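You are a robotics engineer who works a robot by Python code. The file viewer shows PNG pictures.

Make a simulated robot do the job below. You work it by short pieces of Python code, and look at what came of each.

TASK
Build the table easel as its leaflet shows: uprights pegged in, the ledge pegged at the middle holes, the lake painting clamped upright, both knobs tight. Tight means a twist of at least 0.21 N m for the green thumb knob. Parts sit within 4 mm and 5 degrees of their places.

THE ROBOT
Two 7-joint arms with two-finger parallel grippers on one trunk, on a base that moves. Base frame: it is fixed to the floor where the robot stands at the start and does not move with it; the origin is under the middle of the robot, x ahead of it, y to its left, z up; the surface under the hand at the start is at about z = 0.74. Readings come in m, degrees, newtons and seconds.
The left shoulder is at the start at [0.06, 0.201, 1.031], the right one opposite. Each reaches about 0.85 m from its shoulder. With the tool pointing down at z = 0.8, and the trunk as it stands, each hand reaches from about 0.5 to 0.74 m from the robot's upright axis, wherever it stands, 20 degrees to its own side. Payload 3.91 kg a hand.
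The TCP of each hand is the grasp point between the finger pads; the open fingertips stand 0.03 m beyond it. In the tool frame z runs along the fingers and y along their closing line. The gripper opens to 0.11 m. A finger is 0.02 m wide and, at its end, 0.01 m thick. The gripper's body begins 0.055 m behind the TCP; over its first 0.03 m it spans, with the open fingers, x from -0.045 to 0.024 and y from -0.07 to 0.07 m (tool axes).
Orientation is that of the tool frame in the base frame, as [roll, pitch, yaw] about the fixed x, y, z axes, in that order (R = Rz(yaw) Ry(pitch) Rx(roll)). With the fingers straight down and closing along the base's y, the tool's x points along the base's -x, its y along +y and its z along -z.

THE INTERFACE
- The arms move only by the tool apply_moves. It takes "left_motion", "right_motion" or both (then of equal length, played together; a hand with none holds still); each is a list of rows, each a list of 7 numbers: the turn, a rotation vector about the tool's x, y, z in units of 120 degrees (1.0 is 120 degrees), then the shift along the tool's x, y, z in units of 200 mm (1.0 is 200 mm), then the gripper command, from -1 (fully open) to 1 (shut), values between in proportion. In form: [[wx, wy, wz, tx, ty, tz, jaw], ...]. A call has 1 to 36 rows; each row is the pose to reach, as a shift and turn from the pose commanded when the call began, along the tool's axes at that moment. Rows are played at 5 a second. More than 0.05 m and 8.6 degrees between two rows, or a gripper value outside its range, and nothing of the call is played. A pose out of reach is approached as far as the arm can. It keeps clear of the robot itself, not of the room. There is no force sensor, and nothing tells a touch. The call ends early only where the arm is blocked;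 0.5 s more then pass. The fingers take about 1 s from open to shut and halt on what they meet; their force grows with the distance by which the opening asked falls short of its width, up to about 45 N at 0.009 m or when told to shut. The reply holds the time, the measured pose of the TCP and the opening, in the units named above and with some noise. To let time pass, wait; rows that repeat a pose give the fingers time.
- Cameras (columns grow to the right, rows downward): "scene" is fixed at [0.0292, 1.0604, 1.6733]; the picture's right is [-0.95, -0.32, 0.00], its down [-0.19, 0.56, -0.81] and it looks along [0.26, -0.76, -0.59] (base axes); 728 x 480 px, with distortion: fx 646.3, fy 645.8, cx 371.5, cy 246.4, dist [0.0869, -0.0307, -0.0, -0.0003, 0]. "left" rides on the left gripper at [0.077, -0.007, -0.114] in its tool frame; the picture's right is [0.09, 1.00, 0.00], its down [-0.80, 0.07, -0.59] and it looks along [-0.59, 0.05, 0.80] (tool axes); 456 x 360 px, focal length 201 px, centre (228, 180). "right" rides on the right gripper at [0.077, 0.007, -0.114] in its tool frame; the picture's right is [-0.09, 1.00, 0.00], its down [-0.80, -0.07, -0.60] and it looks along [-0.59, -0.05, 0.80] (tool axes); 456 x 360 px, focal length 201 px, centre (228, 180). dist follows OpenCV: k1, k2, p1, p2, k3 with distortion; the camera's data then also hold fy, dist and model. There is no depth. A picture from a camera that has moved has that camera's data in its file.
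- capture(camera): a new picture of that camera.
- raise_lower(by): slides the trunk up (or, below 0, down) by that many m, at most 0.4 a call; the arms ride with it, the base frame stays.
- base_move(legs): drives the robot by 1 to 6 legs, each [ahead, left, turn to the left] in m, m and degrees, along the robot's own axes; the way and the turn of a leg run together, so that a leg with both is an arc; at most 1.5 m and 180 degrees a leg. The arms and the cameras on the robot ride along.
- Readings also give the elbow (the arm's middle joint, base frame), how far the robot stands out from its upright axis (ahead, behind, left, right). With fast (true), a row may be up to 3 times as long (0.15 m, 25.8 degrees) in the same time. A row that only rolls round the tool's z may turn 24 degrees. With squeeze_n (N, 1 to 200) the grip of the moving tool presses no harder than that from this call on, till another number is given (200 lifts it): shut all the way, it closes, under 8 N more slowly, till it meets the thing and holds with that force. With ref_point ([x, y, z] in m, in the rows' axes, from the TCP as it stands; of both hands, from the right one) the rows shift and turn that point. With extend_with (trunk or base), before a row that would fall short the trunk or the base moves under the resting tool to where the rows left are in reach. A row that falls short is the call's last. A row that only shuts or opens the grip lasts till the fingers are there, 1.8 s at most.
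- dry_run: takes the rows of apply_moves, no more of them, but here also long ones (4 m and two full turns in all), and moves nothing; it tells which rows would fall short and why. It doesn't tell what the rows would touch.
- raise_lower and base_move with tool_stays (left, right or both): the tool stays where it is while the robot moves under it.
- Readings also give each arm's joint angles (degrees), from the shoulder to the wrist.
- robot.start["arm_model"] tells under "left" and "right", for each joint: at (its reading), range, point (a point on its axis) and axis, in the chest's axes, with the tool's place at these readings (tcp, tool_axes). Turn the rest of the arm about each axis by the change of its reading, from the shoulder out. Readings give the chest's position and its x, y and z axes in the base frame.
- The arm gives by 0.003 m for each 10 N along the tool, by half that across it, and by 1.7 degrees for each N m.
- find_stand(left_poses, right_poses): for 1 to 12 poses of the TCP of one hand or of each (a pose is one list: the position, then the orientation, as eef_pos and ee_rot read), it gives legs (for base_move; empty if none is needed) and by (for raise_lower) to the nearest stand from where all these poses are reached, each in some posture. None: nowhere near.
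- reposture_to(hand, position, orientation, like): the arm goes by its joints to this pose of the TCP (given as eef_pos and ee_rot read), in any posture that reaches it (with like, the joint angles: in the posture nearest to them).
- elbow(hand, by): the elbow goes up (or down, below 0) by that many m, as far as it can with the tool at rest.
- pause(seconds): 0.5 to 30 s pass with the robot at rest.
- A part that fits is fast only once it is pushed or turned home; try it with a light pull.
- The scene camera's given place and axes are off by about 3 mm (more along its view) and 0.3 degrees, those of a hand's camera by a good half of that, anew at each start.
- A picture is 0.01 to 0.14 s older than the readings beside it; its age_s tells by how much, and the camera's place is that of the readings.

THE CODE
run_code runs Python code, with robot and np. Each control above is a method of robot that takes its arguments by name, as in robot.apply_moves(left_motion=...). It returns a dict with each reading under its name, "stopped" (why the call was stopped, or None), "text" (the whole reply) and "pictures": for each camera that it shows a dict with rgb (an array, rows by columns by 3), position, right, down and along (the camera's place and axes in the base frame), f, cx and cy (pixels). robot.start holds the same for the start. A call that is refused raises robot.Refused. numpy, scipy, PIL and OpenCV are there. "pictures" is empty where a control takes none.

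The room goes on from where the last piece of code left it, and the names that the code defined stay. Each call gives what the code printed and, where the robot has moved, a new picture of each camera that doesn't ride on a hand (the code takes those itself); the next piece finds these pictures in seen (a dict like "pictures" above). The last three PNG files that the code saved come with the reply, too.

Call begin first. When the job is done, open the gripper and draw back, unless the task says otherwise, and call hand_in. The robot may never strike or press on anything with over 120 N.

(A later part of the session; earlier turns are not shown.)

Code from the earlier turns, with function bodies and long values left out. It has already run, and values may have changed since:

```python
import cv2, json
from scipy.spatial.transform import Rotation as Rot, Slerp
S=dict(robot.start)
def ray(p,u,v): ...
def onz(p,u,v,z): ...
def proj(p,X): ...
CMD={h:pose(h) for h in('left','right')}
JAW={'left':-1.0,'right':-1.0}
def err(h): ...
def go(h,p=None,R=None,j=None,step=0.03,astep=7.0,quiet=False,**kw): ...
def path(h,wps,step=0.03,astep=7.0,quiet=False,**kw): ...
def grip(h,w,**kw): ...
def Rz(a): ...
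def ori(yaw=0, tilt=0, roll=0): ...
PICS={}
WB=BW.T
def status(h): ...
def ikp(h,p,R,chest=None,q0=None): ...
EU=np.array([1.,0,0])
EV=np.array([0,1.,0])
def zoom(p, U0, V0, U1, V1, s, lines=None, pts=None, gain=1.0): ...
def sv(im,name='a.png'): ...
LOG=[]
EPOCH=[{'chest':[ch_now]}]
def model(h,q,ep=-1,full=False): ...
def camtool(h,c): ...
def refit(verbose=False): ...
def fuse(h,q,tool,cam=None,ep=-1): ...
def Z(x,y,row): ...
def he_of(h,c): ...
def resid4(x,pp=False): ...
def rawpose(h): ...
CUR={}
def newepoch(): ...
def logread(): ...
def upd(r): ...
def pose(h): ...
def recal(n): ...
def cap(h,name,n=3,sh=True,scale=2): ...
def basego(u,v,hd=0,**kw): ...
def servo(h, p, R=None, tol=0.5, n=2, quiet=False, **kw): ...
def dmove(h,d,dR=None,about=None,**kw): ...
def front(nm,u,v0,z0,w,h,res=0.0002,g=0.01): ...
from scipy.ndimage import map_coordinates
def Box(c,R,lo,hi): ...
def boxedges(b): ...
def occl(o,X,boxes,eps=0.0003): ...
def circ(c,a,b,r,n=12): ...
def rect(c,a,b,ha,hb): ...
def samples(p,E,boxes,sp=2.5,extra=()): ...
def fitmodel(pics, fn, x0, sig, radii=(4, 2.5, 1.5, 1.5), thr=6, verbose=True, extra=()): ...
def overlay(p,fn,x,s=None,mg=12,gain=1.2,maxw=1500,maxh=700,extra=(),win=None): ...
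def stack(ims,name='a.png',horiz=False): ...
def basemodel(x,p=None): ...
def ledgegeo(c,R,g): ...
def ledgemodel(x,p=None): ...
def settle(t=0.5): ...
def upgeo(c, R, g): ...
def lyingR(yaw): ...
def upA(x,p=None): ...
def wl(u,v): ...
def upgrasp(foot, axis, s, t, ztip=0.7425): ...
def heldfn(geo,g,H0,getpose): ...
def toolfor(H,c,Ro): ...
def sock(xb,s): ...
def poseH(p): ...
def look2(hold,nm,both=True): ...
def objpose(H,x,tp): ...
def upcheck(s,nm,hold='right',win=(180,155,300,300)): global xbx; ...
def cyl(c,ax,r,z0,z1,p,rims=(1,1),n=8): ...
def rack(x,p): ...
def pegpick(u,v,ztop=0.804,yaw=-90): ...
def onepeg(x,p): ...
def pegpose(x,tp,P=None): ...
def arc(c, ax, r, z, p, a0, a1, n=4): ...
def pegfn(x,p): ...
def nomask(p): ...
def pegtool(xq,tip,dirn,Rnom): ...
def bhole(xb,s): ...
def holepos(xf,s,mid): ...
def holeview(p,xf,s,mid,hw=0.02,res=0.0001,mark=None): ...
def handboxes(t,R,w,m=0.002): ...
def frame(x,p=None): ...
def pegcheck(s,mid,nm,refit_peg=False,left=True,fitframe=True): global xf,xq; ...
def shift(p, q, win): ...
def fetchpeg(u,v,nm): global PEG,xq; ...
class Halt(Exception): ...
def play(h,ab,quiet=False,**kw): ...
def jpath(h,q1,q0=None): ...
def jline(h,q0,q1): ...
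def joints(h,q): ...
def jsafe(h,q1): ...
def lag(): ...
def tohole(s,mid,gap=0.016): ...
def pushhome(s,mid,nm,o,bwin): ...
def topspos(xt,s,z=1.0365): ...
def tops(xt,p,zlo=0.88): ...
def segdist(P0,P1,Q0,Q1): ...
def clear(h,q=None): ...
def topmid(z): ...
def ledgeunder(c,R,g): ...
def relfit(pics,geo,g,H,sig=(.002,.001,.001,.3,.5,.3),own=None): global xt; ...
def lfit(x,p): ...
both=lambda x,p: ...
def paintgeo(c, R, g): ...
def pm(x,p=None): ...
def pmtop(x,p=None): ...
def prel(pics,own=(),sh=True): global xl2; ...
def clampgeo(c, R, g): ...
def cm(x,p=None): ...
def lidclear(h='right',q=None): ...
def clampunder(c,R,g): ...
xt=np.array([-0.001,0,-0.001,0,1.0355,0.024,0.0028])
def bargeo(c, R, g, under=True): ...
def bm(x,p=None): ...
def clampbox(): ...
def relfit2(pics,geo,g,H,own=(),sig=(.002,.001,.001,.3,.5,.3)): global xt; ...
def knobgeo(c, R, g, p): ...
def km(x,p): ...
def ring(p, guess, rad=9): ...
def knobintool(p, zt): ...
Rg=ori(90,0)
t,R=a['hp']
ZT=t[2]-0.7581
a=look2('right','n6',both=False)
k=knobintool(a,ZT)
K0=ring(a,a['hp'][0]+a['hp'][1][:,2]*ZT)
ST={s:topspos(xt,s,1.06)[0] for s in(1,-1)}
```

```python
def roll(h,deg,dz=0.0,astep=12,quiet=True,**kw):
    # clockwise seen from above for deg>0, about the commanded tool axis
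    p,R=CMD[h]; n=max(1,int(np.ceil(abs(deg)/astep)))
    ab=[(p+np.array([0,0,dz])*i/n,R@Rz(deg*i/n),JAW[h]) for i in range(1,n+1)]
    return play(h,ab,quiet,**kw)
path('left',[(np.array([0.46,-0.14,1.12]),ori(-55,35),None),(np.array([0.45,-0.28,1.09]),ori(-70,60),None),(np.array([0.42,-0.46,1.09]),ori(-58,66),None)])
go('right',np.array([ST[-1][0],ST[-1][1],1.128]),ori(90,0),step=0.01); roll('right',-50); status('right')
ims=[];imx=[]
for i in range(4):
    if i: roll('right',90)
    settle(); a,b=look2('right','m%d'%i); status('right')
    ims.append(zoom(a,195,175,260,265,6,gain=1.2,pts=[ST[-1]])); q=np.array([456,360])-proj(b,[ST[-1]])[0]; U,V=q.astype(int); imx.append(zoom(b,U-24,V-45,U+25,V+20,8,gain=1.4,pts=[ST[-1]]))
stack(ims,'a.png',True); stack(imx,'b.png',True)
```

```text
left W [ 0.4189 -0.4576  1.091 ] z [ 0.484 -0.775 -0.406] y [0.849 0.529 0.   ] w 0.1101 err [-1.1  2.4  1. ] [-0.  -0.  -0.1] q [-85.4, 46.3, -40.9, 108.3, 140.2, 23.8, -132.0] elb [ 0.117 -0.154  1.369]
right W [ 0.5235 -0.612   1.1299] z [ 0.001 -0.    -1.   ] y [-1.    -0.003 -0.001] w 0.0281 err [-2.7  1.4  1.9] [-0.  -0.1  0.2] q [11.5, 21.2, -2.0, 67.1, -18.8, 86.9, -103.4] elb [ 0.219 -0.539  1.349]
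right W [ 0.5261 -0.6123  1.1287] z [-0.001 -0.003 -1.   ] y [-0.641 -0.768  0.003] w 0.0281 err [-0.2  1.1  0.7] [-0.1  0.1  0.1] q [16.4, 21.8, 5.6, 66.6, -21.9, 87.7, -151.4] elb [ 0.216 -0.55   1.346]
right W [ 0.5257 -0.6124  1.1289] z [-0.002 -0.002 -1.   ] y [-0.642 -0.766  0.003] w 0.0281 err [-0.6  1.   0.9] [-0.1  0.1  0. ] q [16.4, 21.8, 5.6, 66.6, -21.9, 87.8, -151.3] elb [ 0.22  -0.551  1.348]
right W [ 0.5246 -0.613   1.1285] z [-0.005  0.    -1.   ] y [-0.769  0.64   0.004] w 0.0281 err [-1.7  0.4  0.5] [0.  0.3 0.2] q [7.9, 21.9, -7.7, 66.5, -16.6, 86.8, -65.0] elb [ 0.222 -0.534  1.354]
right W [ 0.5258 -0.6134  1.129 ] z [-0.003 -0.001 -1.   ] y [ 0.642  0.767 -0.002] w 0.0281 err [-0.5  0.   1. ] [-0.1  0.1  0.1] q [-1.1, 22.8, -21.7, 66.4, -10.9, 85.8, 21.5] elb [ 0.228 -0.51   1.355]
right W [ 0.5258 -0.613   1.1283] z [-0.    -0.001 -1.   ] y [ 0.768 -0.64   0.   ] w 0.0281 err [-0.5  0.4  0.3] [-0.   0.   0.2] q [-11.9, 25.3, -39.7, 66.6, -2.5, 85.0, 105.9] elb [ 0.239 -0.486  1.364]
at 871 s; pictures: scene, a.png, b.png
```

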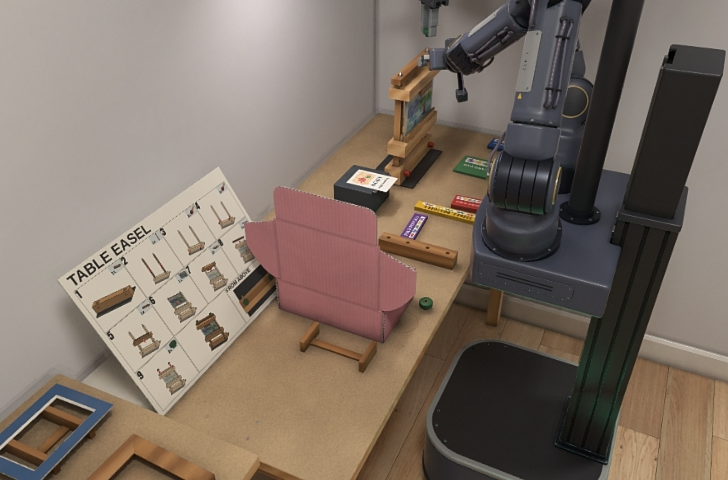

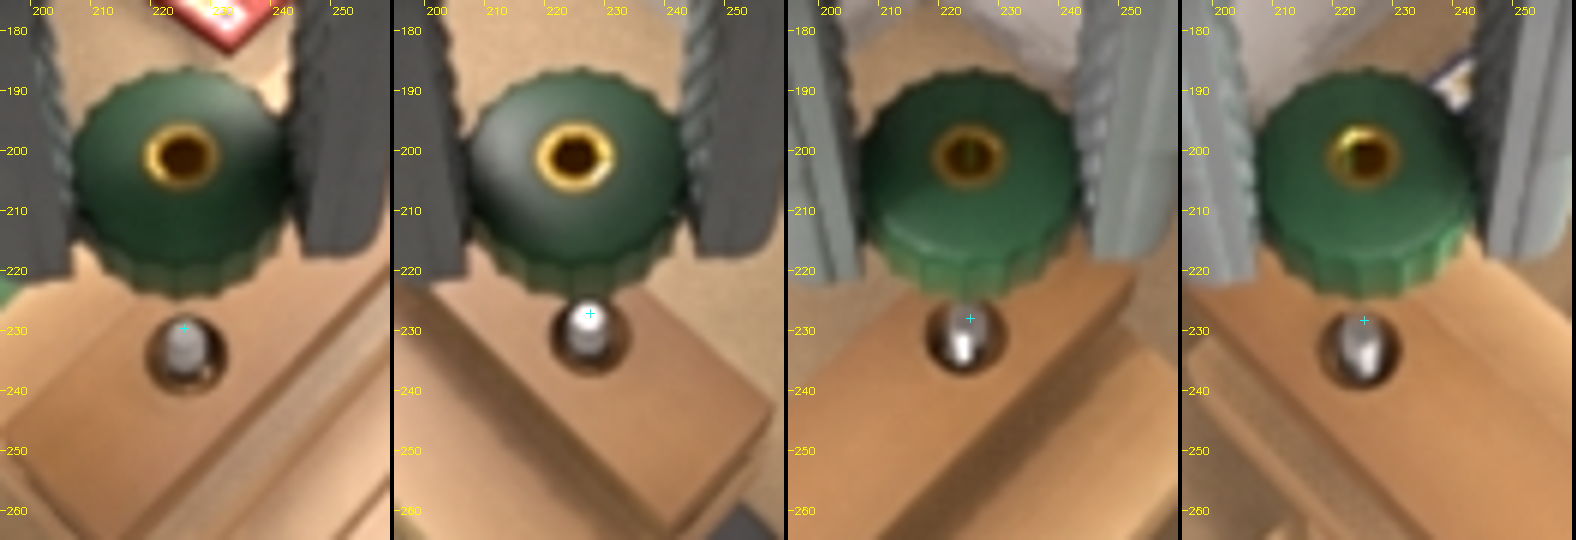

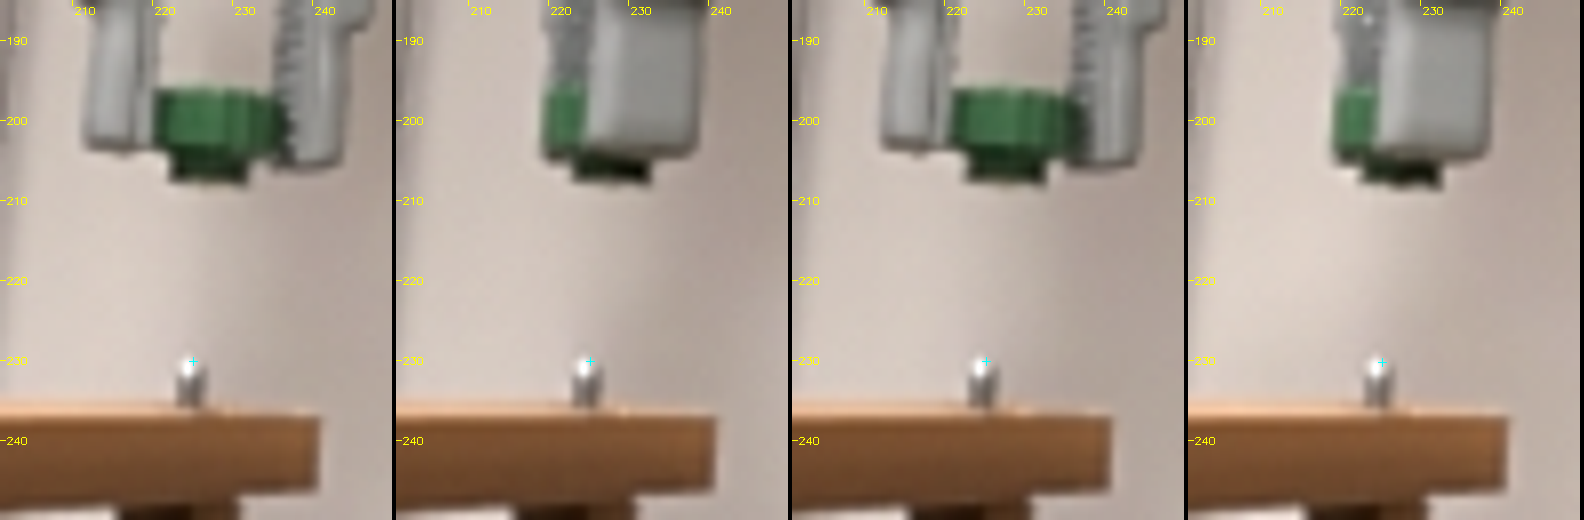

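```python
def csm(x,p):
    c=np.array([x[0],x[1],x[2]]); return circ(c,EU,EV,x[3],16),[]
pics=[PICS['m%do'%i] for i in range(4)]
for p in pics:
    t,R=p['hp']; p['occ']=[Box(t,R,[-0.015,-0.015,0.016],[0.015,0.015,0.028])]
xs=fitmodel(pics,csm,[ST[-1][0],ST[-1][1],1.0512,0.007],[.002,.002,.002,.0005],radii=(2.5,1.5,1.2)); print(xs)
for p in pics:
    y=fitmodel([p],csm,xs,[.002,.002,0,0],radii=(1.5,1.2),verbose=False); t,R=p['hp']; print(y[:2],'in tool',(R.T@(y[:3]-t)*1000).round(1))
ims=[]
for i in range(4):
    b=PICS['m%dx'%i]; t,R=b['hp']; hub=t+R[:,2]*(ZT+0.0181)
    ims.append(zoom(b,212,192,242,240,14,gain=1.4,pts=[hub,[xs[0],xs[1],1.058]]))
stack(ims,'a.png',True)
```

```text
fit n/med [(15, 0.2), (13, 0.46), (14, 0.48), (14, 0.32)]
[ 0.5271 -0.6135  1.0498  0.0072]
[ 0.5268 -0.6137] in tool [ 1.8  0.1 79.1]
[ 0.5265 -0.6132] in tool [-1.3 -1.9 78.7]
[ 0.5278 -0.6139] in tool [-2.   1.1 79.2]
[ 0.5275 -0.6134] in tool [ 0.8  1.6 78.5]
at 871 s; pictures: a.png
```

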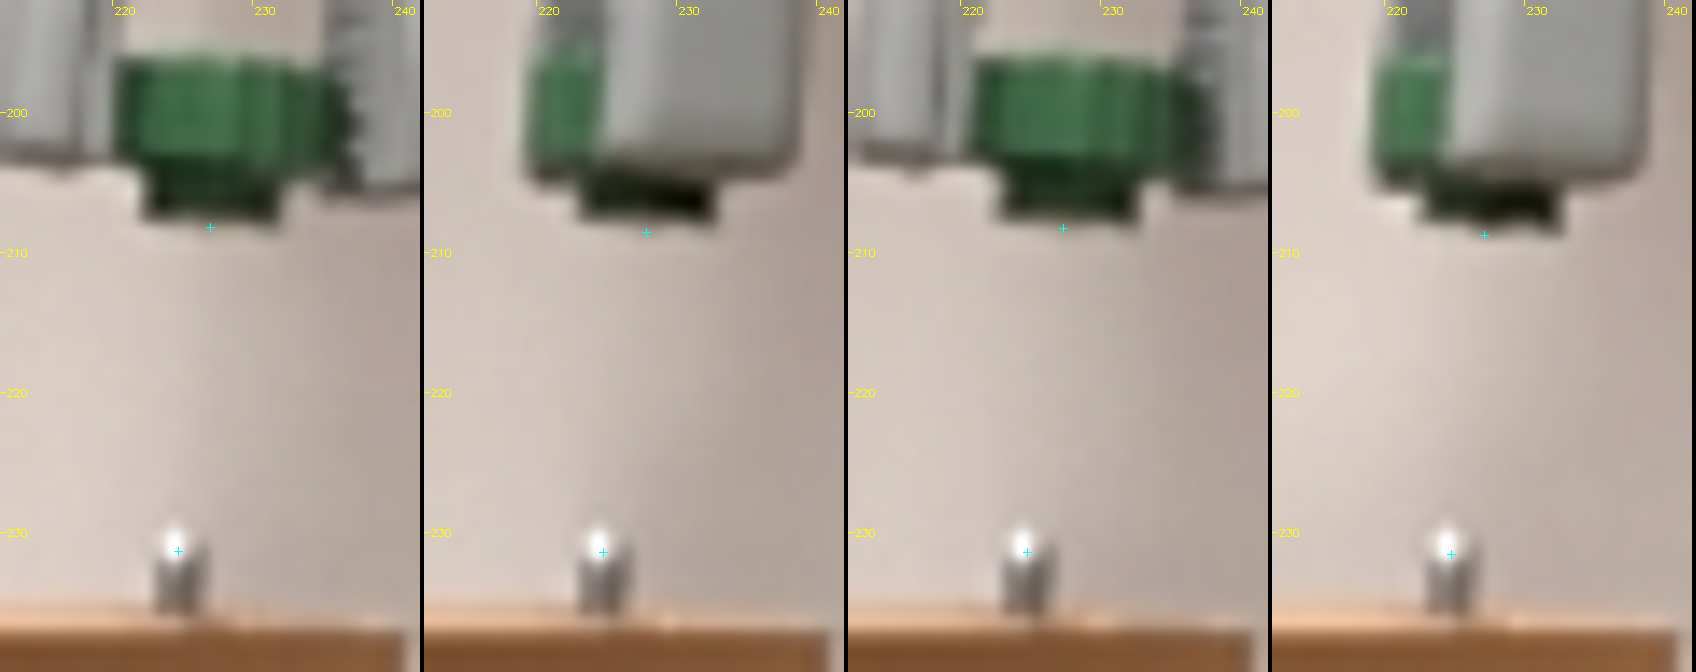

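```python
STUD=np.array([0.5271,-0.6135]); Rs=ori(140,0)
roll('right',-270,astep=20)
servo('right',[*STUD,1.100],Rs,step=0.008,n=3,tol=0.4)
def kview(nm,z=1.06):
    a,b=look2('right',nm); q=np.array([456,360])-proj(b,[[*STUD,z]])[0]; U,V=q.astype(int)
    return zoom(b,U-22,V-24,U+23,V+18,9,gain=1.5),zoom(a,197,180,255,243,6,gain=1.3)
settle(); ims=list(kview('m4')); print(pose('right')[0],err('right'))
for i in range(8):
    dmove('right',[0,0,-0.0015],step=0.002)
    if err('right')[0][2]>2.0: print('resist'); break
settle(); ims+=kview('m5'); print(pose('right')[0],err('right')); stack(ims,'a.png',True)
```

```text
right W [ 0.5274 -0.6129  1.1002] z [-0.007  0.005 -1.   ] y [-0.638 -0.77   0.001] w 0.0281 err [-0.6  0.9 -0.1] [0.  0.1 0.2] q [18.0, 22.8, 5.8, 70.0, -21.8, 83.5, -151.4] elb [ 0.222 -0.552  1.346]
[ 0.527  -0.6134  1.1006] (array([-0.9152,  0.4463,  0.3305]), array([0.0261, 0.017 , 0.1613]))
right W [ 0.527  -0.6134  1.1006] z [-0.005  0.004 -1.   ] y [-0.638 -0.77   0.   ] w 0.0281 err [-0.9  0.4  1.9] [0.  0.  0.2] q [18.0, 22.7, 5.8, 70.0, -21.8, 83.5, -151.4] elb [ 0.222 -0.552  1.346]
right W [ 0.5275 -0.6131  1.0981] z [-0.005  0.004 -1.   ] y [-0.639 -0.769 -0.   ] w 0.0281 err [-0.4  0.8  0.9] [ 0.  -0.   0.1] q [18.1, 22.8, 5.8, 70.3, -21.8, 83.1, -151.3] elb [ 0.223 -0.555  1.342]
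right W [ 0.5269 -0.6125  1.0966] z [-0.005  0.004 -1.   ] y [-0.638 -0.77  -0.   ] w 0.0281 err [-1.   1.3  0.9] [ 0.  -0.   0.2] q [18.1, 22.7, 5.8, 70.7, -21.8, 82.8, -151.3] elb [ 0.223 -0.555  1.342]
right W [ 0.526  -0.6122  1.0948] z [-0.005  0.004 -1.   ] y [-0.638 -0.77  -0.   ] w 0.0281 err [-2.   1.7  0.5] [ 0.  -0.   0.2] q [18.2, 22.6, 5.8, 71.2, -21.8, 82.4, -151.2] elb [ 0.22  -0.555  1.341]
right W [ 0.5272 -0.6118  1.0916] z [-0.006  0.005 -1.   ] y [-0.639 -0.769  0.   ] w 0.0281 err [-0.7  2.  -1.2] [0.  0.1 0.1] q [18.2, 22.9, 5.7, 71.3, -21.8, 82.1, -151.1] elb [ 0.222 -0.555  1.344]
right W [ 0.5253 -0.6124  1.0908] z [-0.005  0.004 -1.   ] y [-0.638 -0.77  -0.   ] w 0.0281 err [-2.6  1.4 -0.5] [ 0.  -0.   0.2] q [18.4, 22.6, 5.7, 71.9, -21.8, 81.7, -151.2] elb [ 0.222 -0.551  1.346]
right W [ 0.5263 -0.6124  1.089 ] z [-0.004  0.005 -1.   ] y [-0.637 -0.77  -0.002] w 0.0281 err [-1.7  1.5 -0.7] [ 0.1 -0.1  0.2] q [18.4, 22.8, 5.7, 71.8, -21.8, 81.5, -151.2] elb [ 0.226 -0.557  1.343]
right W [ 0.5258 -0.6124  1.0885] z [-0.005  0.007 -1.   ] y [-0.638 -0.77  -0.002] w 0.0281 err [-2.1  1.4  0.2] [ 0.2 -0.   0.2] q [18.5, 22.8, 5.7, 71.9, -21.7, 81.5, -151.2] elb [ 0.226 -0.557  1.343]
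[ 0.5256 -0.6134  1.089 ] (array([-2.2696,  0.4605,  0.7   ]), array([ 0.1748, -0.0682,  0.1755]))
at 883 s; pictures: scene, a.png
```

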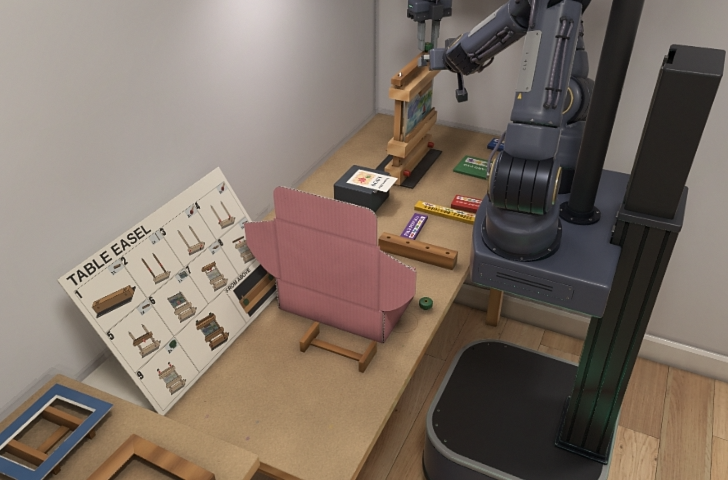

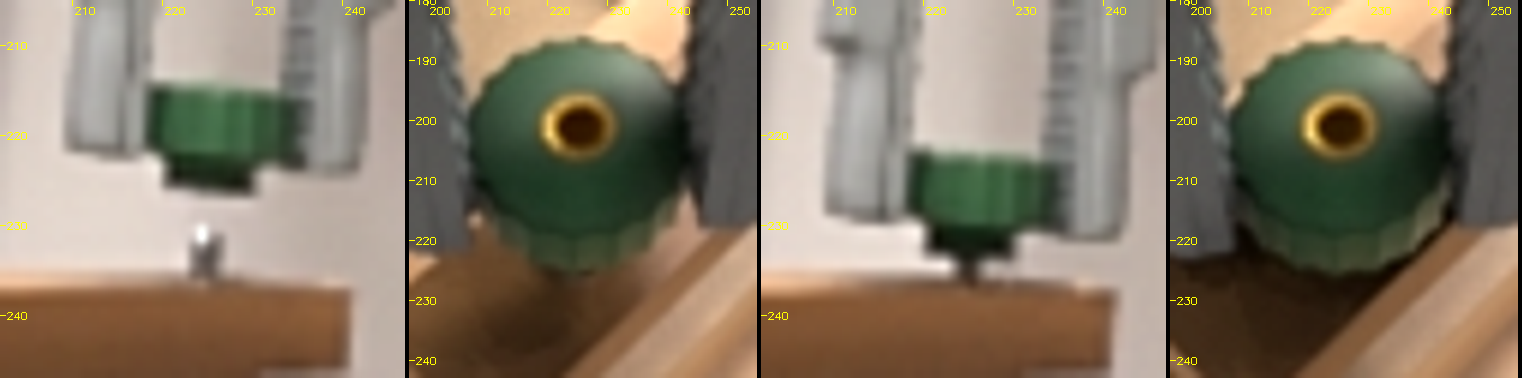

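```python
dmove('right',[0.0008,0,-0.001],step=0.002)
for i in range(4):
    if err('right')[0][2]>2.0: print('resist'); break
    dmove('right',[0,0,-0.001],step=0.002)
settle(); ims=list(kview('m6')); print(pose('right')[0],err('right')); stack(ims,'a.png',True)
```

```text
right W [ 0.5265 -0.6134  1.0893] z [-0.004  0.007 -1.   ] y [-0.637 -0.77  -0.003] w 0.0281 err [-2.2  0.5  2.1] [ 0.2 -0.1  0.2] q [18.6, 22.8, 5.7, 71.8, -21.7, 81.5, -151.4] elb [ 0.226 -0.553  1.345]
resist
[ 0.5264 -0.6136  1.0898] (array([-2.3558,  0.2364,  2.5046]), array([ 0.2282, -0.1367,  0.2038]))
at 884 s; pictures: scene, a.png
```

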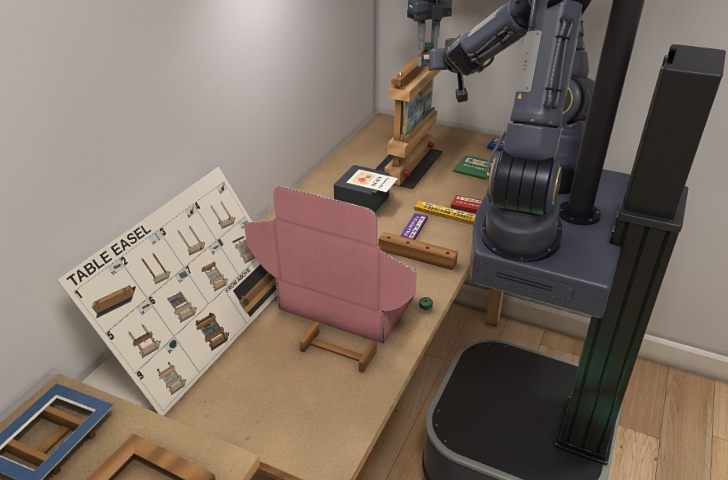

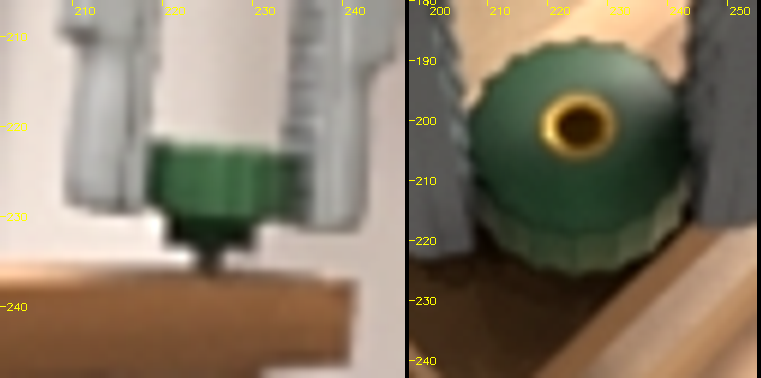

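```python
def rep(tag=''):
    e,a=err('right'); p,R=pose('right'); print(tag,'p',p,'err',e.round(1),a.round(2),'w',S['right_grip_width'],'q7',S['right_joint angles'][6],'elb',(WB@np.array(S['right_elbow'])).round(2))
dmove('right',[-0.0006,0,0.0004],step=0.002,squeeze_n=12)
for i in range(7):
    roll('right',43,dz=-0.0001,astep=9); rep(i)
    if abs(err('right')[1][2])>0.7: break
settle(); ims=list(kview('m7')); rep(); stack(ims,'a.png',True)
```

```text
right W [ 0.5261 -0.613   1.089 ] z [-0.001  0.005 -1.   ] y [-0.638 -0.77  -0.004] w 0.0282 err [-2.   0.9  1.4] [ 0.1 -0.3  0.2] q [18.6, 22.6, 5.7, 72.2, -21.7, 81.1, -151.3] elb [ 0.219 -0.556  1.343]
0 p [ 0.5253 -0.6122  1.0895] err [-2.8  1.6  1.9] [ 0.04 -0.56  0.07] w 0.0282 q7 -109.9 elb [ 0.22 -0.55  1.35]
1 p [ 0.5264 -0.6134  1.0886] err [-1.7  0.5  1.2] [-0.24 -0.27  0.03] w 0.0282 q7 -68.5 elb [ 0.23 -0.54  1.35]
2 p [ 0.5267 -0.6127  1.0889] err [-1.5  1.2  1.5] [-0.06  0.07  0.06] w 0.0281 q7 -27.6 elb [ 0.23 -0.53  1.35]
3 p [ 0.5271 -0.6121  1.0885] err [-1.1  1.7  1.2] [ 0.25 -0.17 -0.07] w 0.0281 q7 13.3 elb [ 0.24 -0.52  1.36]
4 p [ 0.5269 -0.6123  1.0883] err [-1.2  1.6  1.1] [-0.14 -0.15 -0.18] w 0.0281 q7 53.6 elb [ 0.24 -0.5   1.36]
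5 p [ 0.5264 -0.6125  1.0889] err [-1.8  1.4  1.9] [-0.34 -0.05 -0.22] w 0.0282 q7 93.8 elb [ 0.25 -0.49  1.35]
6 p [ 0.527  -0.6125  1.0884] err [-1.2  1.3  1.5] [ 0.19  0.1  -0.13] w 0.0282 q7 132.9 elb [ 0.26 -0.47  1.36]
 p [ 0.5271 -0.6128  1.0884] err [-1.   1.1  1.4] [ 0.22  0.06 -0.03] w 0.0281 q7 132.8 elb [ 0.26 -0.47  1.36]
at 895 s; pictures: scene, a.png
```

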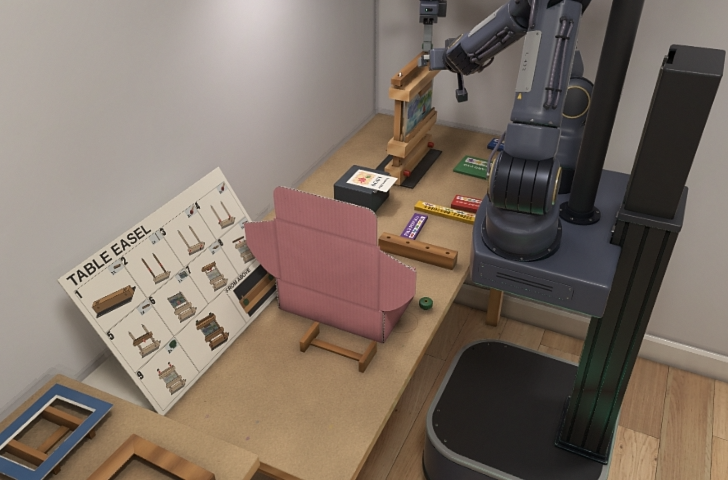

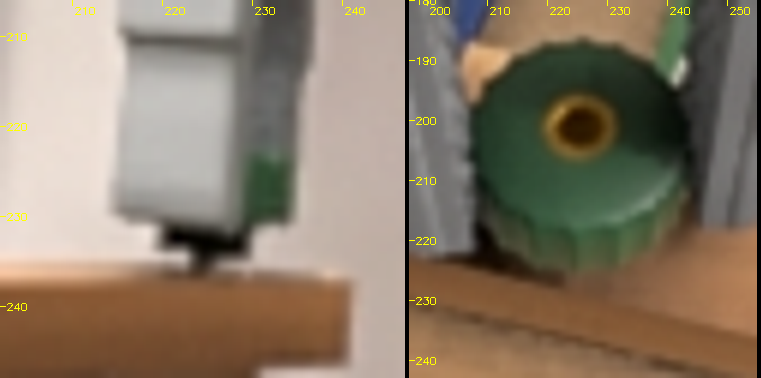

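```python
def ribphase(p,zt=None,show=False):
    # angular position of the ribs on the rim, from the knob's outline in the hand camera
    t,R=p['hp']; k=knobintool(p,ZT if zt is None else zt); c=t+R@k
    th=np.radians(np.arange(0,360,1.0)); out=[]
    im=p['rgb'].astype(float); g=im[...,1]-(im[...,0]+im[...,2])/2
    for rr,dz,sel in((0.0146,0.0015,(th>np.radians(135))&(th<np.radians(225))),(0.0146,0.0115,(th<np.radians(40))|(th>np.radians(320)))):
        X=c+R[:,2]*dz+rr*(np.cos(th[sel])[:,None]*R[:,0]+np.sin(th[sel])[:,None]*R[:,1]); q=proj(p,X)-0.5
        v=map_coordinates(im[...,0]/(im[...,1]+5),[q[:,1],q[:,0]],order=1); a=(th[sel]+np.pi/2)%(2*np.pi)-np.pi/2
        o=np.argsort(a); a=a[o]; v=v[o]; v=v-np.polyval(np.polyfit(a,v,3),a); out.append((a,v))
    return out
def stroke(nsteps=7,deg=43,pitch=0.001,sq=12,tag='s',lim=0.45):
    ims=[]; log=[]
    for i in range(nsteps):
        roll('right',deg,dz=-pitch*deg/360,astep=9); a=look2('right',tag+str(i),both=False); e,an=err('right'); log.append(an[2])
        print(i,'z %.4f'%a['hp'][0][2],'err',e.round(1),an.round(2),'w',S['right_grip_width'],'q7',S['right_joint angles'][6])
        ims.append(zoom(a,203,183,248,230,5,gain=1.4))
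        if an[2]>lim: print('lag'); break
    return ims
def rewind(sq=12,lift=0.0,to=-152):
    grip('right',0.042,quiet=True)
    if lift: dmove('right',[0,0,lift],quiet=True)
    d=(to-S['right_joint angles'][6])/0.945
    roll('right',d,astep=20); a=look2('right','rw',both=False); t,R=a['hp']
    print('free: p',t,'err',err('right')[0].round(1),err('right')[1].round(2),'knob in tool',(knobintool(a,ZT)*1000).round(1),'q7',S['right_joint angles'][6])
    grip('right',0.033,quiet=True); grip('right',0.0,squeeze_n=sq,quiet=True); a=look2('right','rw2',both=False); rep('gripped'); return zoom(a,203,183,248,230,5,gain=1.4)
dmove('right',[0,0,0.0012],step=0.002)
ims=[rewind()]; ims+=stroke(); stack(ims,'a.png',True); stack(list(kview('m8')),'b.png',True)
```

```text
right W [ 0.5269 -0.6132  1.0883] z [-0.007  0.008 -1.   ] y [ 0.328 -0.945 -0.01 ] w 0.0281 err [-1.2  0.7  0.1] [ 0.2  0.1 -0. ] q [-15.2, 29.0, -48.4, 71.6, 3.8, 79.0, 132.7] elb [ 0.256 -0.468  1.357]
free: p [ 0.5256 -0.6137  1.0892] err [-2.5  0.2  1. ] [-0.28 -0.19  0.1 ] knob in tool [ 0.3 -0.4 16.6] q7 -151.3
gripped p [ 0.5261 -0.6132  1.0895] err [-2.   0.6  1.3] [0.03 0.05 0.14] w 0.0281 q7 -151.5 elb [ 0.22 -0.56  1.34]
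0 z 1.0894 err [-2.7  0.5  1.3] [ 0.27 -0.34 -0.23] w 0.0281 q7 -110.1
1 z 1.0895 err [-2.8  0.9  1.5] [ 0.16 -0.33 -0.19] w 0.0281 q7 -69.5
2 z 1.0893 err [-1.9  2.2  1.5] [ 0.14 -0.27 -0.01] w 0.0281 q7 -28.4
3 z 1.0894 err [-1.5  1.4  1.7] [ 0.01 -0.21 -0.17] w 0.0283 q7 12.5
4 z 1.0891 err [-0.7  1.2  1.5] [-0.04 -0.2   0.09] w 0.0282 q7 52.9
5 z 1.0894 err [-1.5  0.5  2. ] [ 0.16 -0.16 -0.14] w 0.0283 q7 92.9
6 z 1.0886 err [-2.2 -0.2  1.3] [ 0.   -0.1  -0.09] w 0.0283 q7 132.5
at 913 s; pictures: scene, a.png, b.png
```

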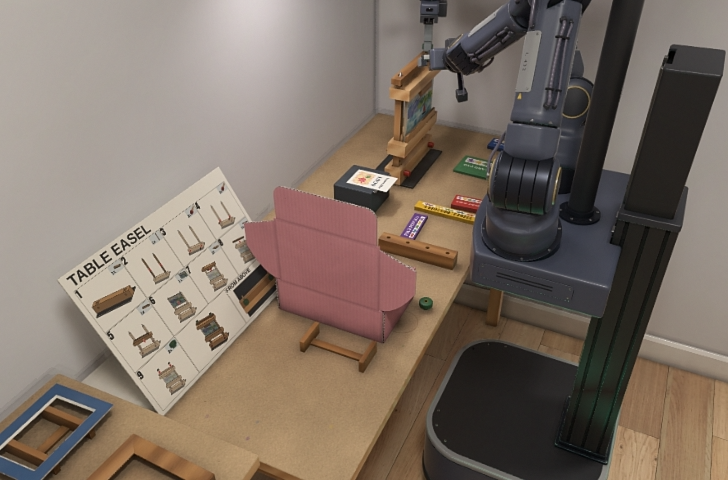

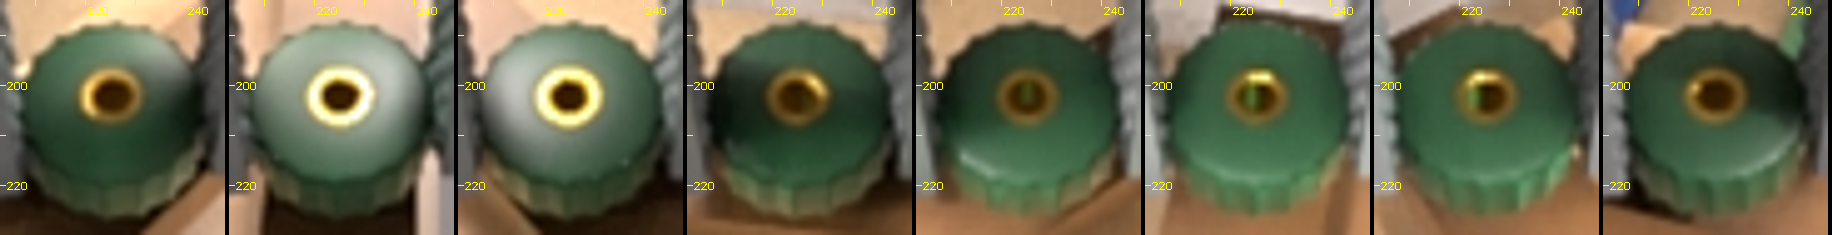

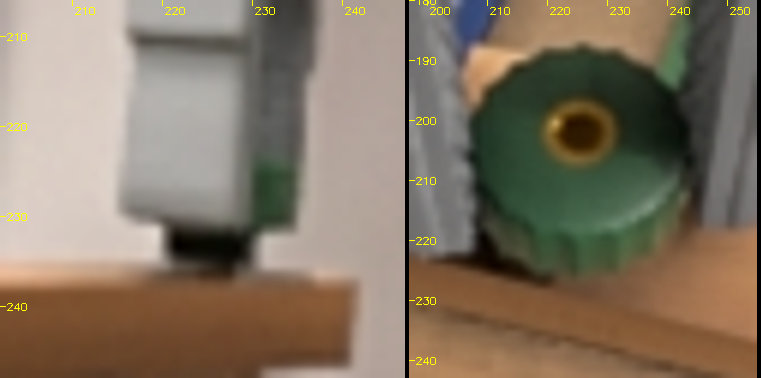

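```python
ims=[rewind(lift=-0.001)]; ims+=stroke(); stack(ims,'a.png',True); stack(list(kview('m9')),'b.png',True)
```

```text
free: p [ 0.5259 -0.6122  1.0886] err [-2.2  1.6  2.2] [-0.2  -0.05  0.36] knob in tool [ 1.2  0.4 16.6] q7 -151.2
gripped p [ 0.5255 -0.6131  1.0872] err [-2.6  0.7  0.9] [-0.03  0.13 -0.18] w 0.0281 q7 -150.9 elb [ 0.22 -0.56  1.34]
0 z 1.0873 err [-2.8  1.8  1.1] [ 0.09 -0.28 -0.16] w 0.0281 q7 -109.7
1 z 1.0873 err [-1.6  2.4  1.2] [-0.17 -0.17  0.08] w 0.0281 q7 -69.3
2 z 1.0872 err [-1.8  0.7  1.2] [ 0.03 -0.35 -0.  ] w 0.0281 q7 -28.5
!! deviation [-2.0325  0.4561  1.1708] [ 0.2286 -0.2002  9.2595]
clock: 927.1
left_eef_pos: [0.366, -0.5016, 1.093]
left_ee_rot: [180.0, 66.0, 115.6]
left_grip_width: 0.1101
left_joint angles: [-85.5, 46.2, -40.9, 108.4, 140.3, 23.8, -132.0]
left_elbow: [0.102, -0.1661, 1.369]
right_eef_pos: [0.4565, -0.6681, 1.0878]
right_ee_rot: [179.6, -0.4, 142.5]
right_grip_width: 0.0281
right_joint angles: [-0.4, 24.0, -23.1, 72.2, -9.4, 78.8, 12.2]
right_elbow: [0.1777, -0.5364, 1.3551]
right joints allow a turn about the tool's z of: [190.0, -190.0]
trunk travel left (down, up): [-0.508, 0.082]
robot x, y, heading: [0.0124, -0.2099, -6.3]
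stands out: [0.538, 0.287, 0.287, 0.467]
chest position: [0.0172, -0.2115, 1.0634]
chest axes: [[0.9938, -0.1113, -0.0016], [0.1113, 0.9938, 0.0013], [0.0014, -0.0015, 1.0]]
right W [ 0.5261 -0.6134  1.087 ] z [-0.003  0.007 -1.   ] y [0.375 0.927 0.006] w 0.0281 err [0. 0. 0.] [0. 0. 0.] q [-0.4, 24.0, -23.1, 72.2, -9.4, 78.8, 12.2] elb [ 0.235 -0.514  1.355]
Traceback (most recent call last):
  File "code175", line 1, in <module>
    ims=[rewind(lift=-0.001)]; ims+=stroke(); stack(ims,'a.png',True); stack(list(kview('m9')),'b.png',True)
                                    ~~~~~~^^
  File "code174", line 14, in stroke
    roll('right',deg,dz=-pitch*deg/360,astep=9); a=look2('right',tag+str(i),both=False); e,an=err('right'); log.append(an[2])
    ~~~~^^^^^^^^^^^^^^^^^^^^^^^^^^^^^^^^^^^^^^^
  File "code169", line 5, in roll
    return play(h,ab,quiet,**kw)
  File "code74", line 11, in play
    print('!! deviation',e,a); print(r['text']); sync(h); status(h); raise Halt()
                                                                     ^^^^^^^^^^^^
Halt
at 927 s; pictures: scene
```

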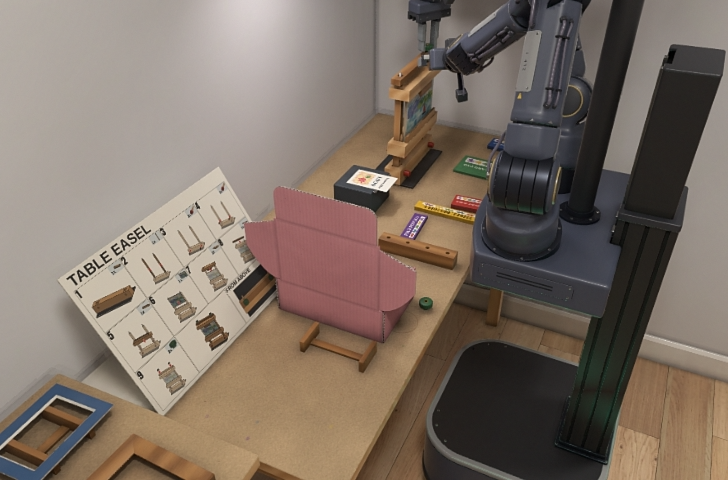

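```python
print(CUR['right']['cam'] is None)
a=look2('right','m10',both=False); status('right')
```

```text
False
right W [ 0.5262 -0.6136  1.087 ] z [-0.003  0.009 -1.   ] y [0.519 0.854 0.006] w 0.0281 err [ 0.1 -0.2 -0.1] [ 0.   0.1 -9.3] q [-0.4, 24.0, -23.1, 72.2, -9.4, 78.8, 12.2] elb [ 0.235 -0.514  1.355]
at 927 s; pictures: none, as the robot has not moved
```

```python
def logread():
    k=EPOCH[-1]['key']
    if np.abs(np.array(k[0][:2])-S['robot x, y, heading'][:2]).max()>0.004 or abs(k[0][2]-S['robot x, y, heading'][2])>0.4 or abs(k[1][0]-S['trunk travel left (down, up)'][0])>0.0035:
        print('(new stand)'); newepoch()
    for h in('left','right'):
        t=rawpose(h); c=CUR.get(h)
        if c is None or np.linalg.norm(c['tool'][0]-t[0])>0.00035 or Rot.from_matrix(c['tool'][1]@t[1].T).magnitude()>np.radians(0.19):
            CUR[h]=dict(h=h,q=list(S[h+'_joint angles']),tool=t,cam=None,ep=len(EPOCH)-1); LOG.append(CUR[h])
    refit()
CUR['right']['cam']=None
bad=[l for l in LOG if l['cam'] is not None and Rot.from_matrix(camtool(l['h'],l['cam'])[1]@l['tool'][1].T).magnitude()>np.radians(2)]; print(len(bad))
for l in bad: l['cam']=None
logread(); a=look2('right','m10',both=False)
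p,R=pose('right'); CMD['right']=(np.array([0.5281,-0.6139,1.0858]),Rot.from_rotvec(np.radians([-0.1,0.2,0.05])).as_matrix()@R); rep()
ims=[zoom(a,203,183,248,230,5,gain=1.4)]+stroke(3); stack(ims,'a.png',True); stack(list(kview('m9')),'b.png',True)
```

```text
0
 p [ 0.5262 -0.6136  1.087 ] err [-1.9  0.3  1.2] [ 0.1  -0.2  -0.05] w 0.0281 q7 12.2 elb [ 0.24 -0.51  1.36]
0 z 1.0870 err [-2.4  1.4  1.3] [-0.03 -0.43 -0.07] w 0.0281 q7 52.9
1 z 1.0867 err [-2.3  1.   1.2] [-0.21 -0.41 -0.16] w 0.0281 q7 93.2
2 z 1.0873 err [-1.8  1.5  1.8] [-0.2  -0.05 -0.03] w 0.0281 q7 132.6
at 933 s; pictures: scene, a.png, b.png
```

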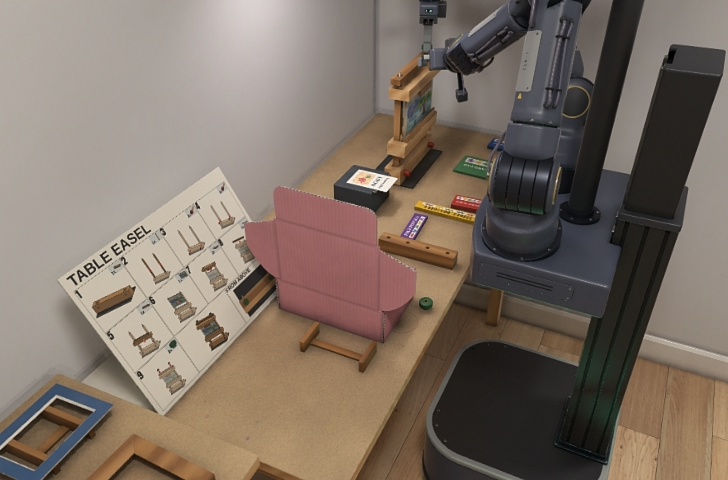

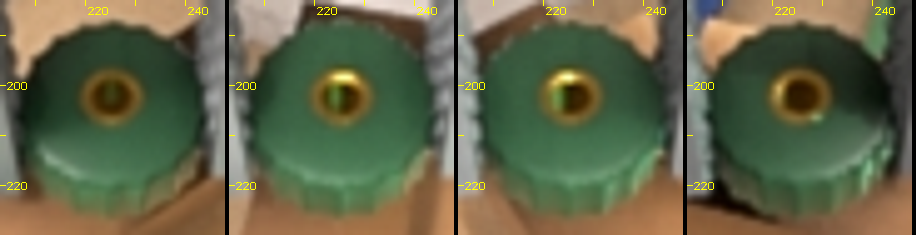

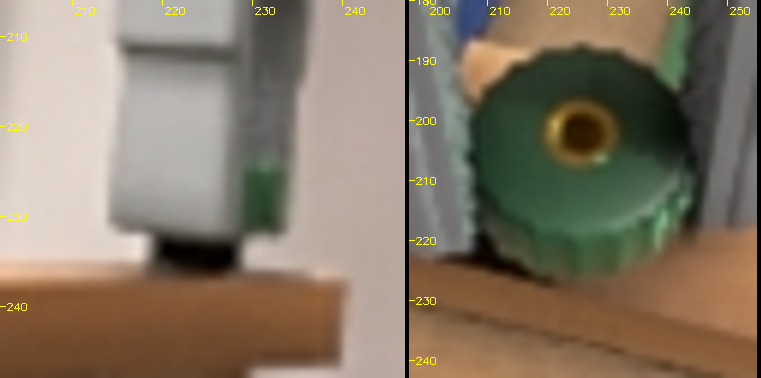

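```python
def unwrap(p,zt=None,far=False):
    t,R=p['hp']; k=knobintool(p,(ZT+0.001) if zt is None else zt); c=t+R@k
    th=np.radians(np.arange(-65,65,0.25)+(180 if far else 0)); e=np.cos(th)[:,None]*R[:,0]+np.sin(th)[:,None]*R[:,1]
    if far: X=np.array([c+R[:,2]*0.0018+r*e for r in np.linspace(0.0165,0.0125,24)])
    else: X=np.array([c+R[:,2]*z+0.0148*e for z in np.linspace(0.002,0.014,24)])
    q=proj(p,X.reshape(-1,3)).reshape(X.shape[0],-1,2).astype(np.float32)-0.5
    return cv2.remap(p['rgb'],q[...,0],q[...,1],cv2.INTER_CUBIC),np.degrees(th)
def phase(p,N=18):
    out=[]
    for far in(True,False):
        im,th=unwrap(p,far=far); im=im.astype(float)
        if far: g=np.log((im[...,0]+4)/(im[...,1]+4))[4:20].mean(0)
        else: g=np.log((im[...,0]+4)/(im[...,1]+4))[15:].mean(0)
        g=g-np.polyval(np.polyfit(th-th.mean(),g,5),th-th.mean()); z=(g*np.hanning(len(g))*np.exp(1j*N*np.radians(th))).sum()/len(g)
        out+=[round(float(np.degrees(np.angle(-z))/N),1),round(abs(z)*1000,1)]
    return out
names=['m0o','m1o','m2o','m3o','m6o','m7o','m8o','m10o','s0o','s1o','s2o','m9o']
for n in names: print(n,phase(PICS[n]),phase(PICS[n],20),phase(PICS[n],16))
g=lambda im:np.clip(im.astype(float)*110/im.mean(),0,255).astype(np.uint8)
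stack([np.hstack([g(unwrap(PICS[n])[0]),g(unwrap(PICS[n],far=True)[0])]) for n in names],'a.png')
```

```text
m0o [6.6, np.float64(2.9), 3.7, np.float64(0.2)] [5.8, np.float64(1.7), -5.3, np.float64(0.1)] [8.0, np.float64(2.6), 7.8, np.float64(0.5)]
m1o [-9.1, np.float64(2.5), -3.2, np.float64(4.0)] [-6.9, np.float64(1.7), -3.5, np.float64(3.4)] [10.9, np.float64(1.7), -3.1, np.float64(5.1)]
m2o [8.2, np.float64(2.6), 7.3, np.float64(9.2)] [7.7, np.float64(1.9), 7.1, np.float64(8.0)] [8.5, np.float64(1.7), 7.3, np.float64(7.0)]
m3o [7.4, np.float64(4.3), 7.0, np.float64(6.8)] [7.0, np.float64(3.8), 6.5, np.float64(5.1)] [8.5, np.float64(2.9), 7.7, np.float64(5.6)]
m6o [5.7, np.float64(2.6), 8.4, np.float64(7.9)] [3.5, np.float64(1.2), 7.8, np.float64(5.5)] [7.0, np.float64(2.7), 9.3, np.float64(6.0)]
m7o [6.7, np.float64(2.3), 7.3, np.float64(6.6)] [2.7, np.float64(0.3), 7.0, np.float64(4.6)] [5.0, np.float64(3.0), 7.4, np.float64(4.5)]
m8o [7.4, np.float64(0.6), 6.8, np.float64(9.0)] [-0.6, np.float64(0.8), 6.5, np.float64(7.2)] [5.9, np.float64(2.1), 6.7, np.float64(5.6)]
m10o [5.7, np.float64(5.7), 6.5, np.float64(8.1)] [5.5, np.float64(3.2), 5.8, np.float64(5.2)] [6.0, np.float64(5.8), 7.9, np.float64(5.8)]
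s0o [4.2, np.float64(4.2), 6.6, np.float64(8.5)] [4.3, np.float64(2.4), 6.1, np.float64(5.9)] [4.7, np.float64(3.9), 7.5, np.float64(5.5)]
s1o [5.0, np.float64(4.4), 6.2, np.float64(8.5)] [3.3, np.float64(2.5), 5.8, np.float64(5.1)] [6.0, np.float64(3.2), 7.1, np.float64(7.3)]
s2o [7.4, np.float64(1.4), 6.2, np.float64(9.1)] [-0.7, np.float64(0.7), 5.9, np.float64(6.4)] [6.2, np.float64(3.1), 6.8, np.float64(7.8)]
m9o [7.2, np.float64(0.7), 6.4, np.float64(8.7)] [-1.1, np.float64(1.0), 5.9, np.float64(5.8)] [5.5, np.float64(2.4), 7.0, np.float64(7.3)]
at 933 s; pictures: a.png
```

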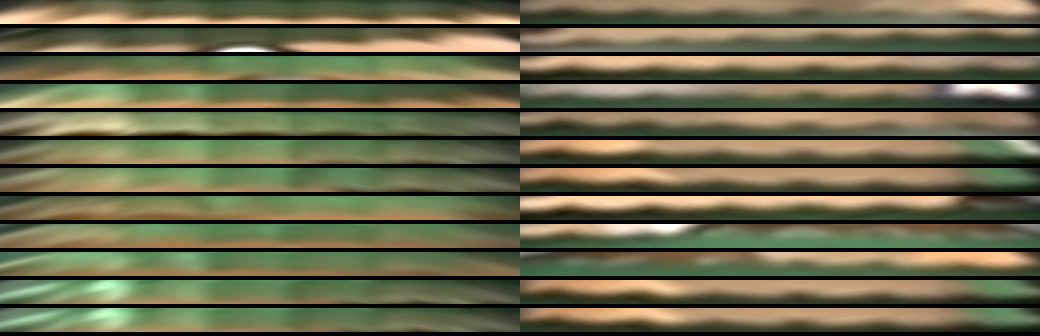

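```python
def stroke(nsteps=12,deg=25,pitch=0.001,tag='s',lim=0.35,stop=True):
    ims=[]; ph0=None
    for i in range(nsteps):
        if S['right_joint angles'][6]+deg>160: break
        roll('right',deg,dz=-pitch*deg/360,astep=7); a=look2('right',tag+str(i),both=False); e,an=err('right'); ph=phase(a)
        print(i,'z %.4f'%a['hp'][0][2],'err',e.round(1),an.round(2),'w',S['right_grip_width'],'q7',S['right_joint angles'][6],'ph',[float(x) for x in ph])
        ims.append(zoom(a,203,183,248,230,3,gain=1.4))
        if stop and an[2]>lim: print('lag'); break
    return ims
ims=[rewind(lift=-0.0005)]; print(phase(PICS['rw2o'])); ims+=stroke(); stack(ims,'a.png',True); stack(list(kview('m11')),'b.png',True)
```

```text
free: p [ 0.5261 -0.6128  1.0863] err [-2.   1.1  1.3] [-0.26  0.02 -0.01] knob in tool [-1.3 -0.7 16.6] q7 -151.1
gripped p [ 0.5262 -0.6125  1.0854] err [-1.9  1.4  0.4] [-0.16 -0.08 -0.02] w 0.0281 q7 -151.2 elb [ 0.22 -0.56  1.34]
[5.2, np.float64(2.2), 8.2, np.float64(6.6)]
0 z 1.0856 err [-2.4  1.5  0.7] [ 0.07 -0.2   0.11] w 0.0281 q7 -127.5 ph [6.1, 0.8, 6.9, 8.7]
1 z 1.0856 err [-2.1  0.6  0.8] [-0.01 -0.25  0.05] w 0.0281 q7 -103.5 ph [5.8, 1.6, 7.1, 13.0]
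2 z 1.0860 err [-1.   1.3  1.3] [-0.25 -0.22 -0.09] w 0.0281 q7 -79.2 ph [6.7, 2.6, 5.4, 14.6]
3 z 1.0861 err [-1.7  0.3  1.4] [-0.11 -0.27 -0.31] w 0.0281 q7 -55.3 ph [-9.4, 3.4, 2.8, 13.4]
4 z 1.0859 err [-1.9  1.8  1.3] [ 0.02 -0.28  0.07] w 0.0281 q7 -32.5 ph [8.0, 3.3, 4.9, 8.7]
5 z 1.0861 err [-2.3  0.8  1.6] [ 0.08 -0.35  0.2 ] w 0.0281 q7 -9.0 ph [9.2, 1.7, 5.1, 7.8]
6 z 1.0858 err [-2.   0.8  1.3] [-0.16 -0.2  -0.1 ] w 0.0281 q7 15.1 ph [5.9, 5.1, 7.0, 8.7]
7 z 1.0851 err [-1.6  0.9  0.8] [-0.09 -0.42  0.07] w 0.0281 q7 38.5 ph [6.0, 4.3, 6.4, 8.4]
8 z 1.0860 err [-2.1  0.2  1.7] [-0.23 -0.24  0.14] w 0.0281 q7 61.9 ph [6.1, 5.5, 5.8, 9.7]
9 z 1.0855 err [-1.8  1.   1.2] [ 0.04 -0.33  0.07] w 0.0281 q7 85.3 ph [6.5, 5.4, 6.2, 9.4]
10 z 1.0853 err [-2.3  0.8  1.2] [-0.01 -0.38 -0.03] w 0.0281 q7 108.5 ph [5.1, 2.8, 5.7, 8.8]
11 z 1.0853 err [-0.6  1.7  1.2] [-0.24 -0.09 -0.21] w 0.0281 q7 131.7 ph [3.9, 2.4, 6.5, 8.8]
at 956 s; pictures: scene, a.png, b.png
```

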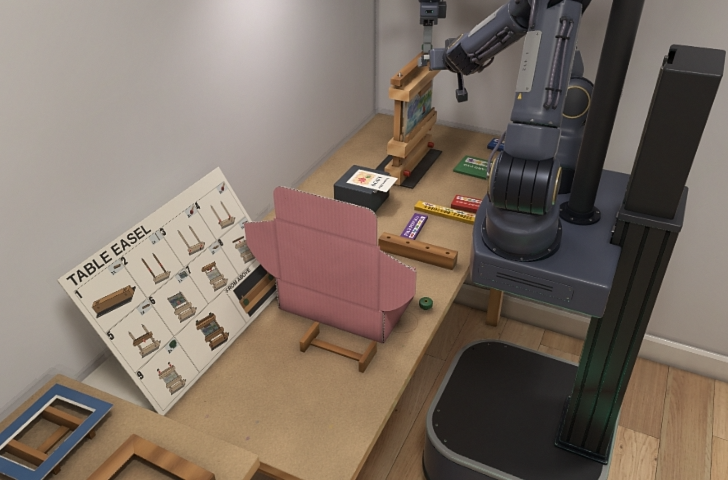

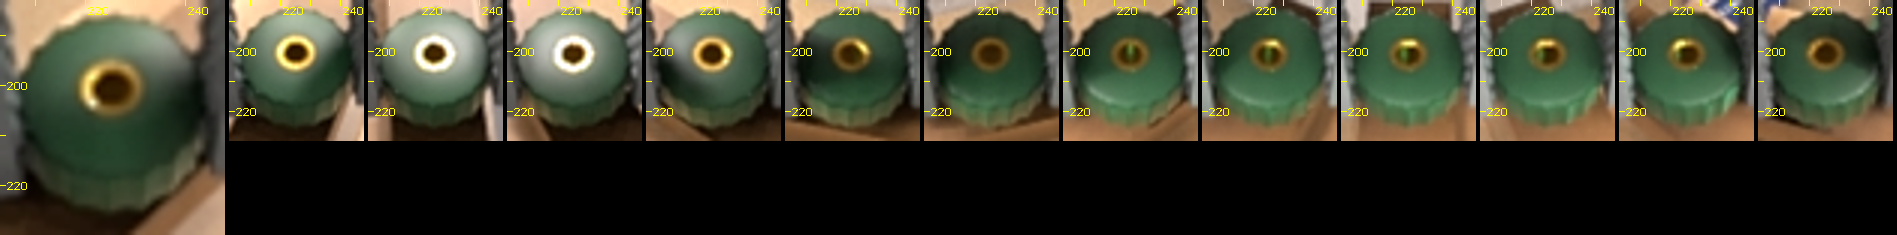

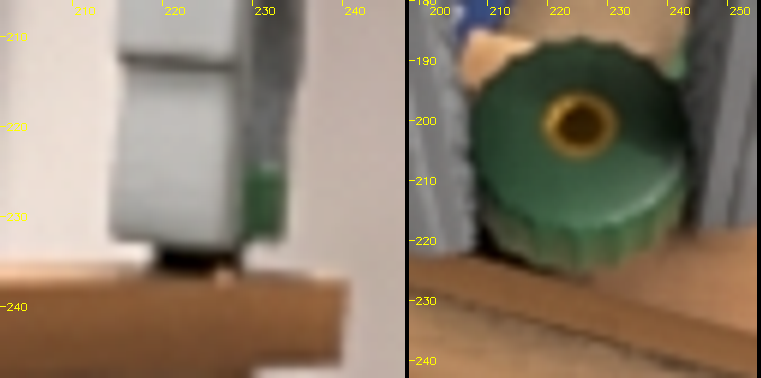

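```python
ims=[rewind(lift=0.0003)]; print(phase(PICS['rw2o'])); ims+=stroke(); stack(ims,'a.png',True); stack(list(kview('m12')),'b.png',True)
```

```text
free: p [ 0.5266 -0.6136  1.085 ] err [-1.5  0.3  0.6] [-0.06 -0.04  0.24] knob in tool [-1.4 -1.6 16.6] q7 -151.9
gripped p [ 0.5264 -0.6135  1.0848] err [-1.7  0.4  0.4] [-0.17 -0.05 -0.2 ] w 0.0284 q7 -151.4 elb [ 0.22 -0.56  1.34]
[5.9, np.float64(2.2), 6.8, np.float64(9.5)]
0 z 1.0851 err [-2.6  0.4  0.8] [ 0.23 -0.34 -0.03] w 0.0284 q7 -127.8 ph [6.1, 1.1, 5.8, 8.9]
1 z 1.0853 err [-3.1  0.7  1. ] [-0.09 -0.43 -0.22] w 0.0284 q7 -103.5 ph [5.0, 1.8, 6.8, 14.3]
2 z 1.0851 err [-2.7 -0.1  0.9] [ 0.03 -0.37  0.1 ] w 0.0284 q7 -80.0 ph [5.5, 2.1, 4.4, 13.0]
3 z 1.0852 err [-2.6  0.1  1.1] [-0.01 -0.25  0.01] w 0.0284 q7 -56.0 ph [9.2, 2.4, 2.2, 15.9]
4 z 1.0854 err [-1.7  1.5  1.3] [-0.23 -0.2   0.14] w 0.0284 q7 -31.9 ph [6.6, 3.3, 4.5, 10.9]
5 z 1.0849 err [-2.3  0.6  0.9] [-0.22 -0.03  0.06] w 0.0284 q7 -9.0 ph [8.8, 2.0, 5.0, 8.7]
6 z 1.0850 err [-2.5  0.9  1.1] [-0.07 -0.15  0.05] w 0.0282 q7 14.7 ph [6.2, 1.8, 6.5, 9.5]
7 z 1.0851 err [-1.8  0.7  1.2] [ 0.03 -0.11  0.21] w 0.0282 q7 38.0 ph [5.0, 3.3, 6.0, 8.1]
8 z 1.0848 err [-2.1  1.4  1.1] [-0.12 -0.24 -0.05] w 0.0282 q7 61.9 ph [5.4, 4.2, 5.4, 8.9]
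9 z 1.0849 err [-2.4  0.8  1.1] [-0.28 -0.34 -0.07] w 0.0282 q7 85.3 ph [4.4, 4.0, 5.0, 8.9]
10 z 1.0849 err [-1.5  0.3  1.2] [-0.06 -0.28  0.35] w 0.0282 q7 107.9 ph [2.1, 3.6, 4.6, 7.8]
11 z 1.0842 err [-2.1  1.5  0.7] [-0.25 -0.39  0.38] w 0.0282 q7 130.9 ph [3.0, 1.1, 4.0, 8.1]
lag
at 979 s; pictures: scene, a.png, b.png
```

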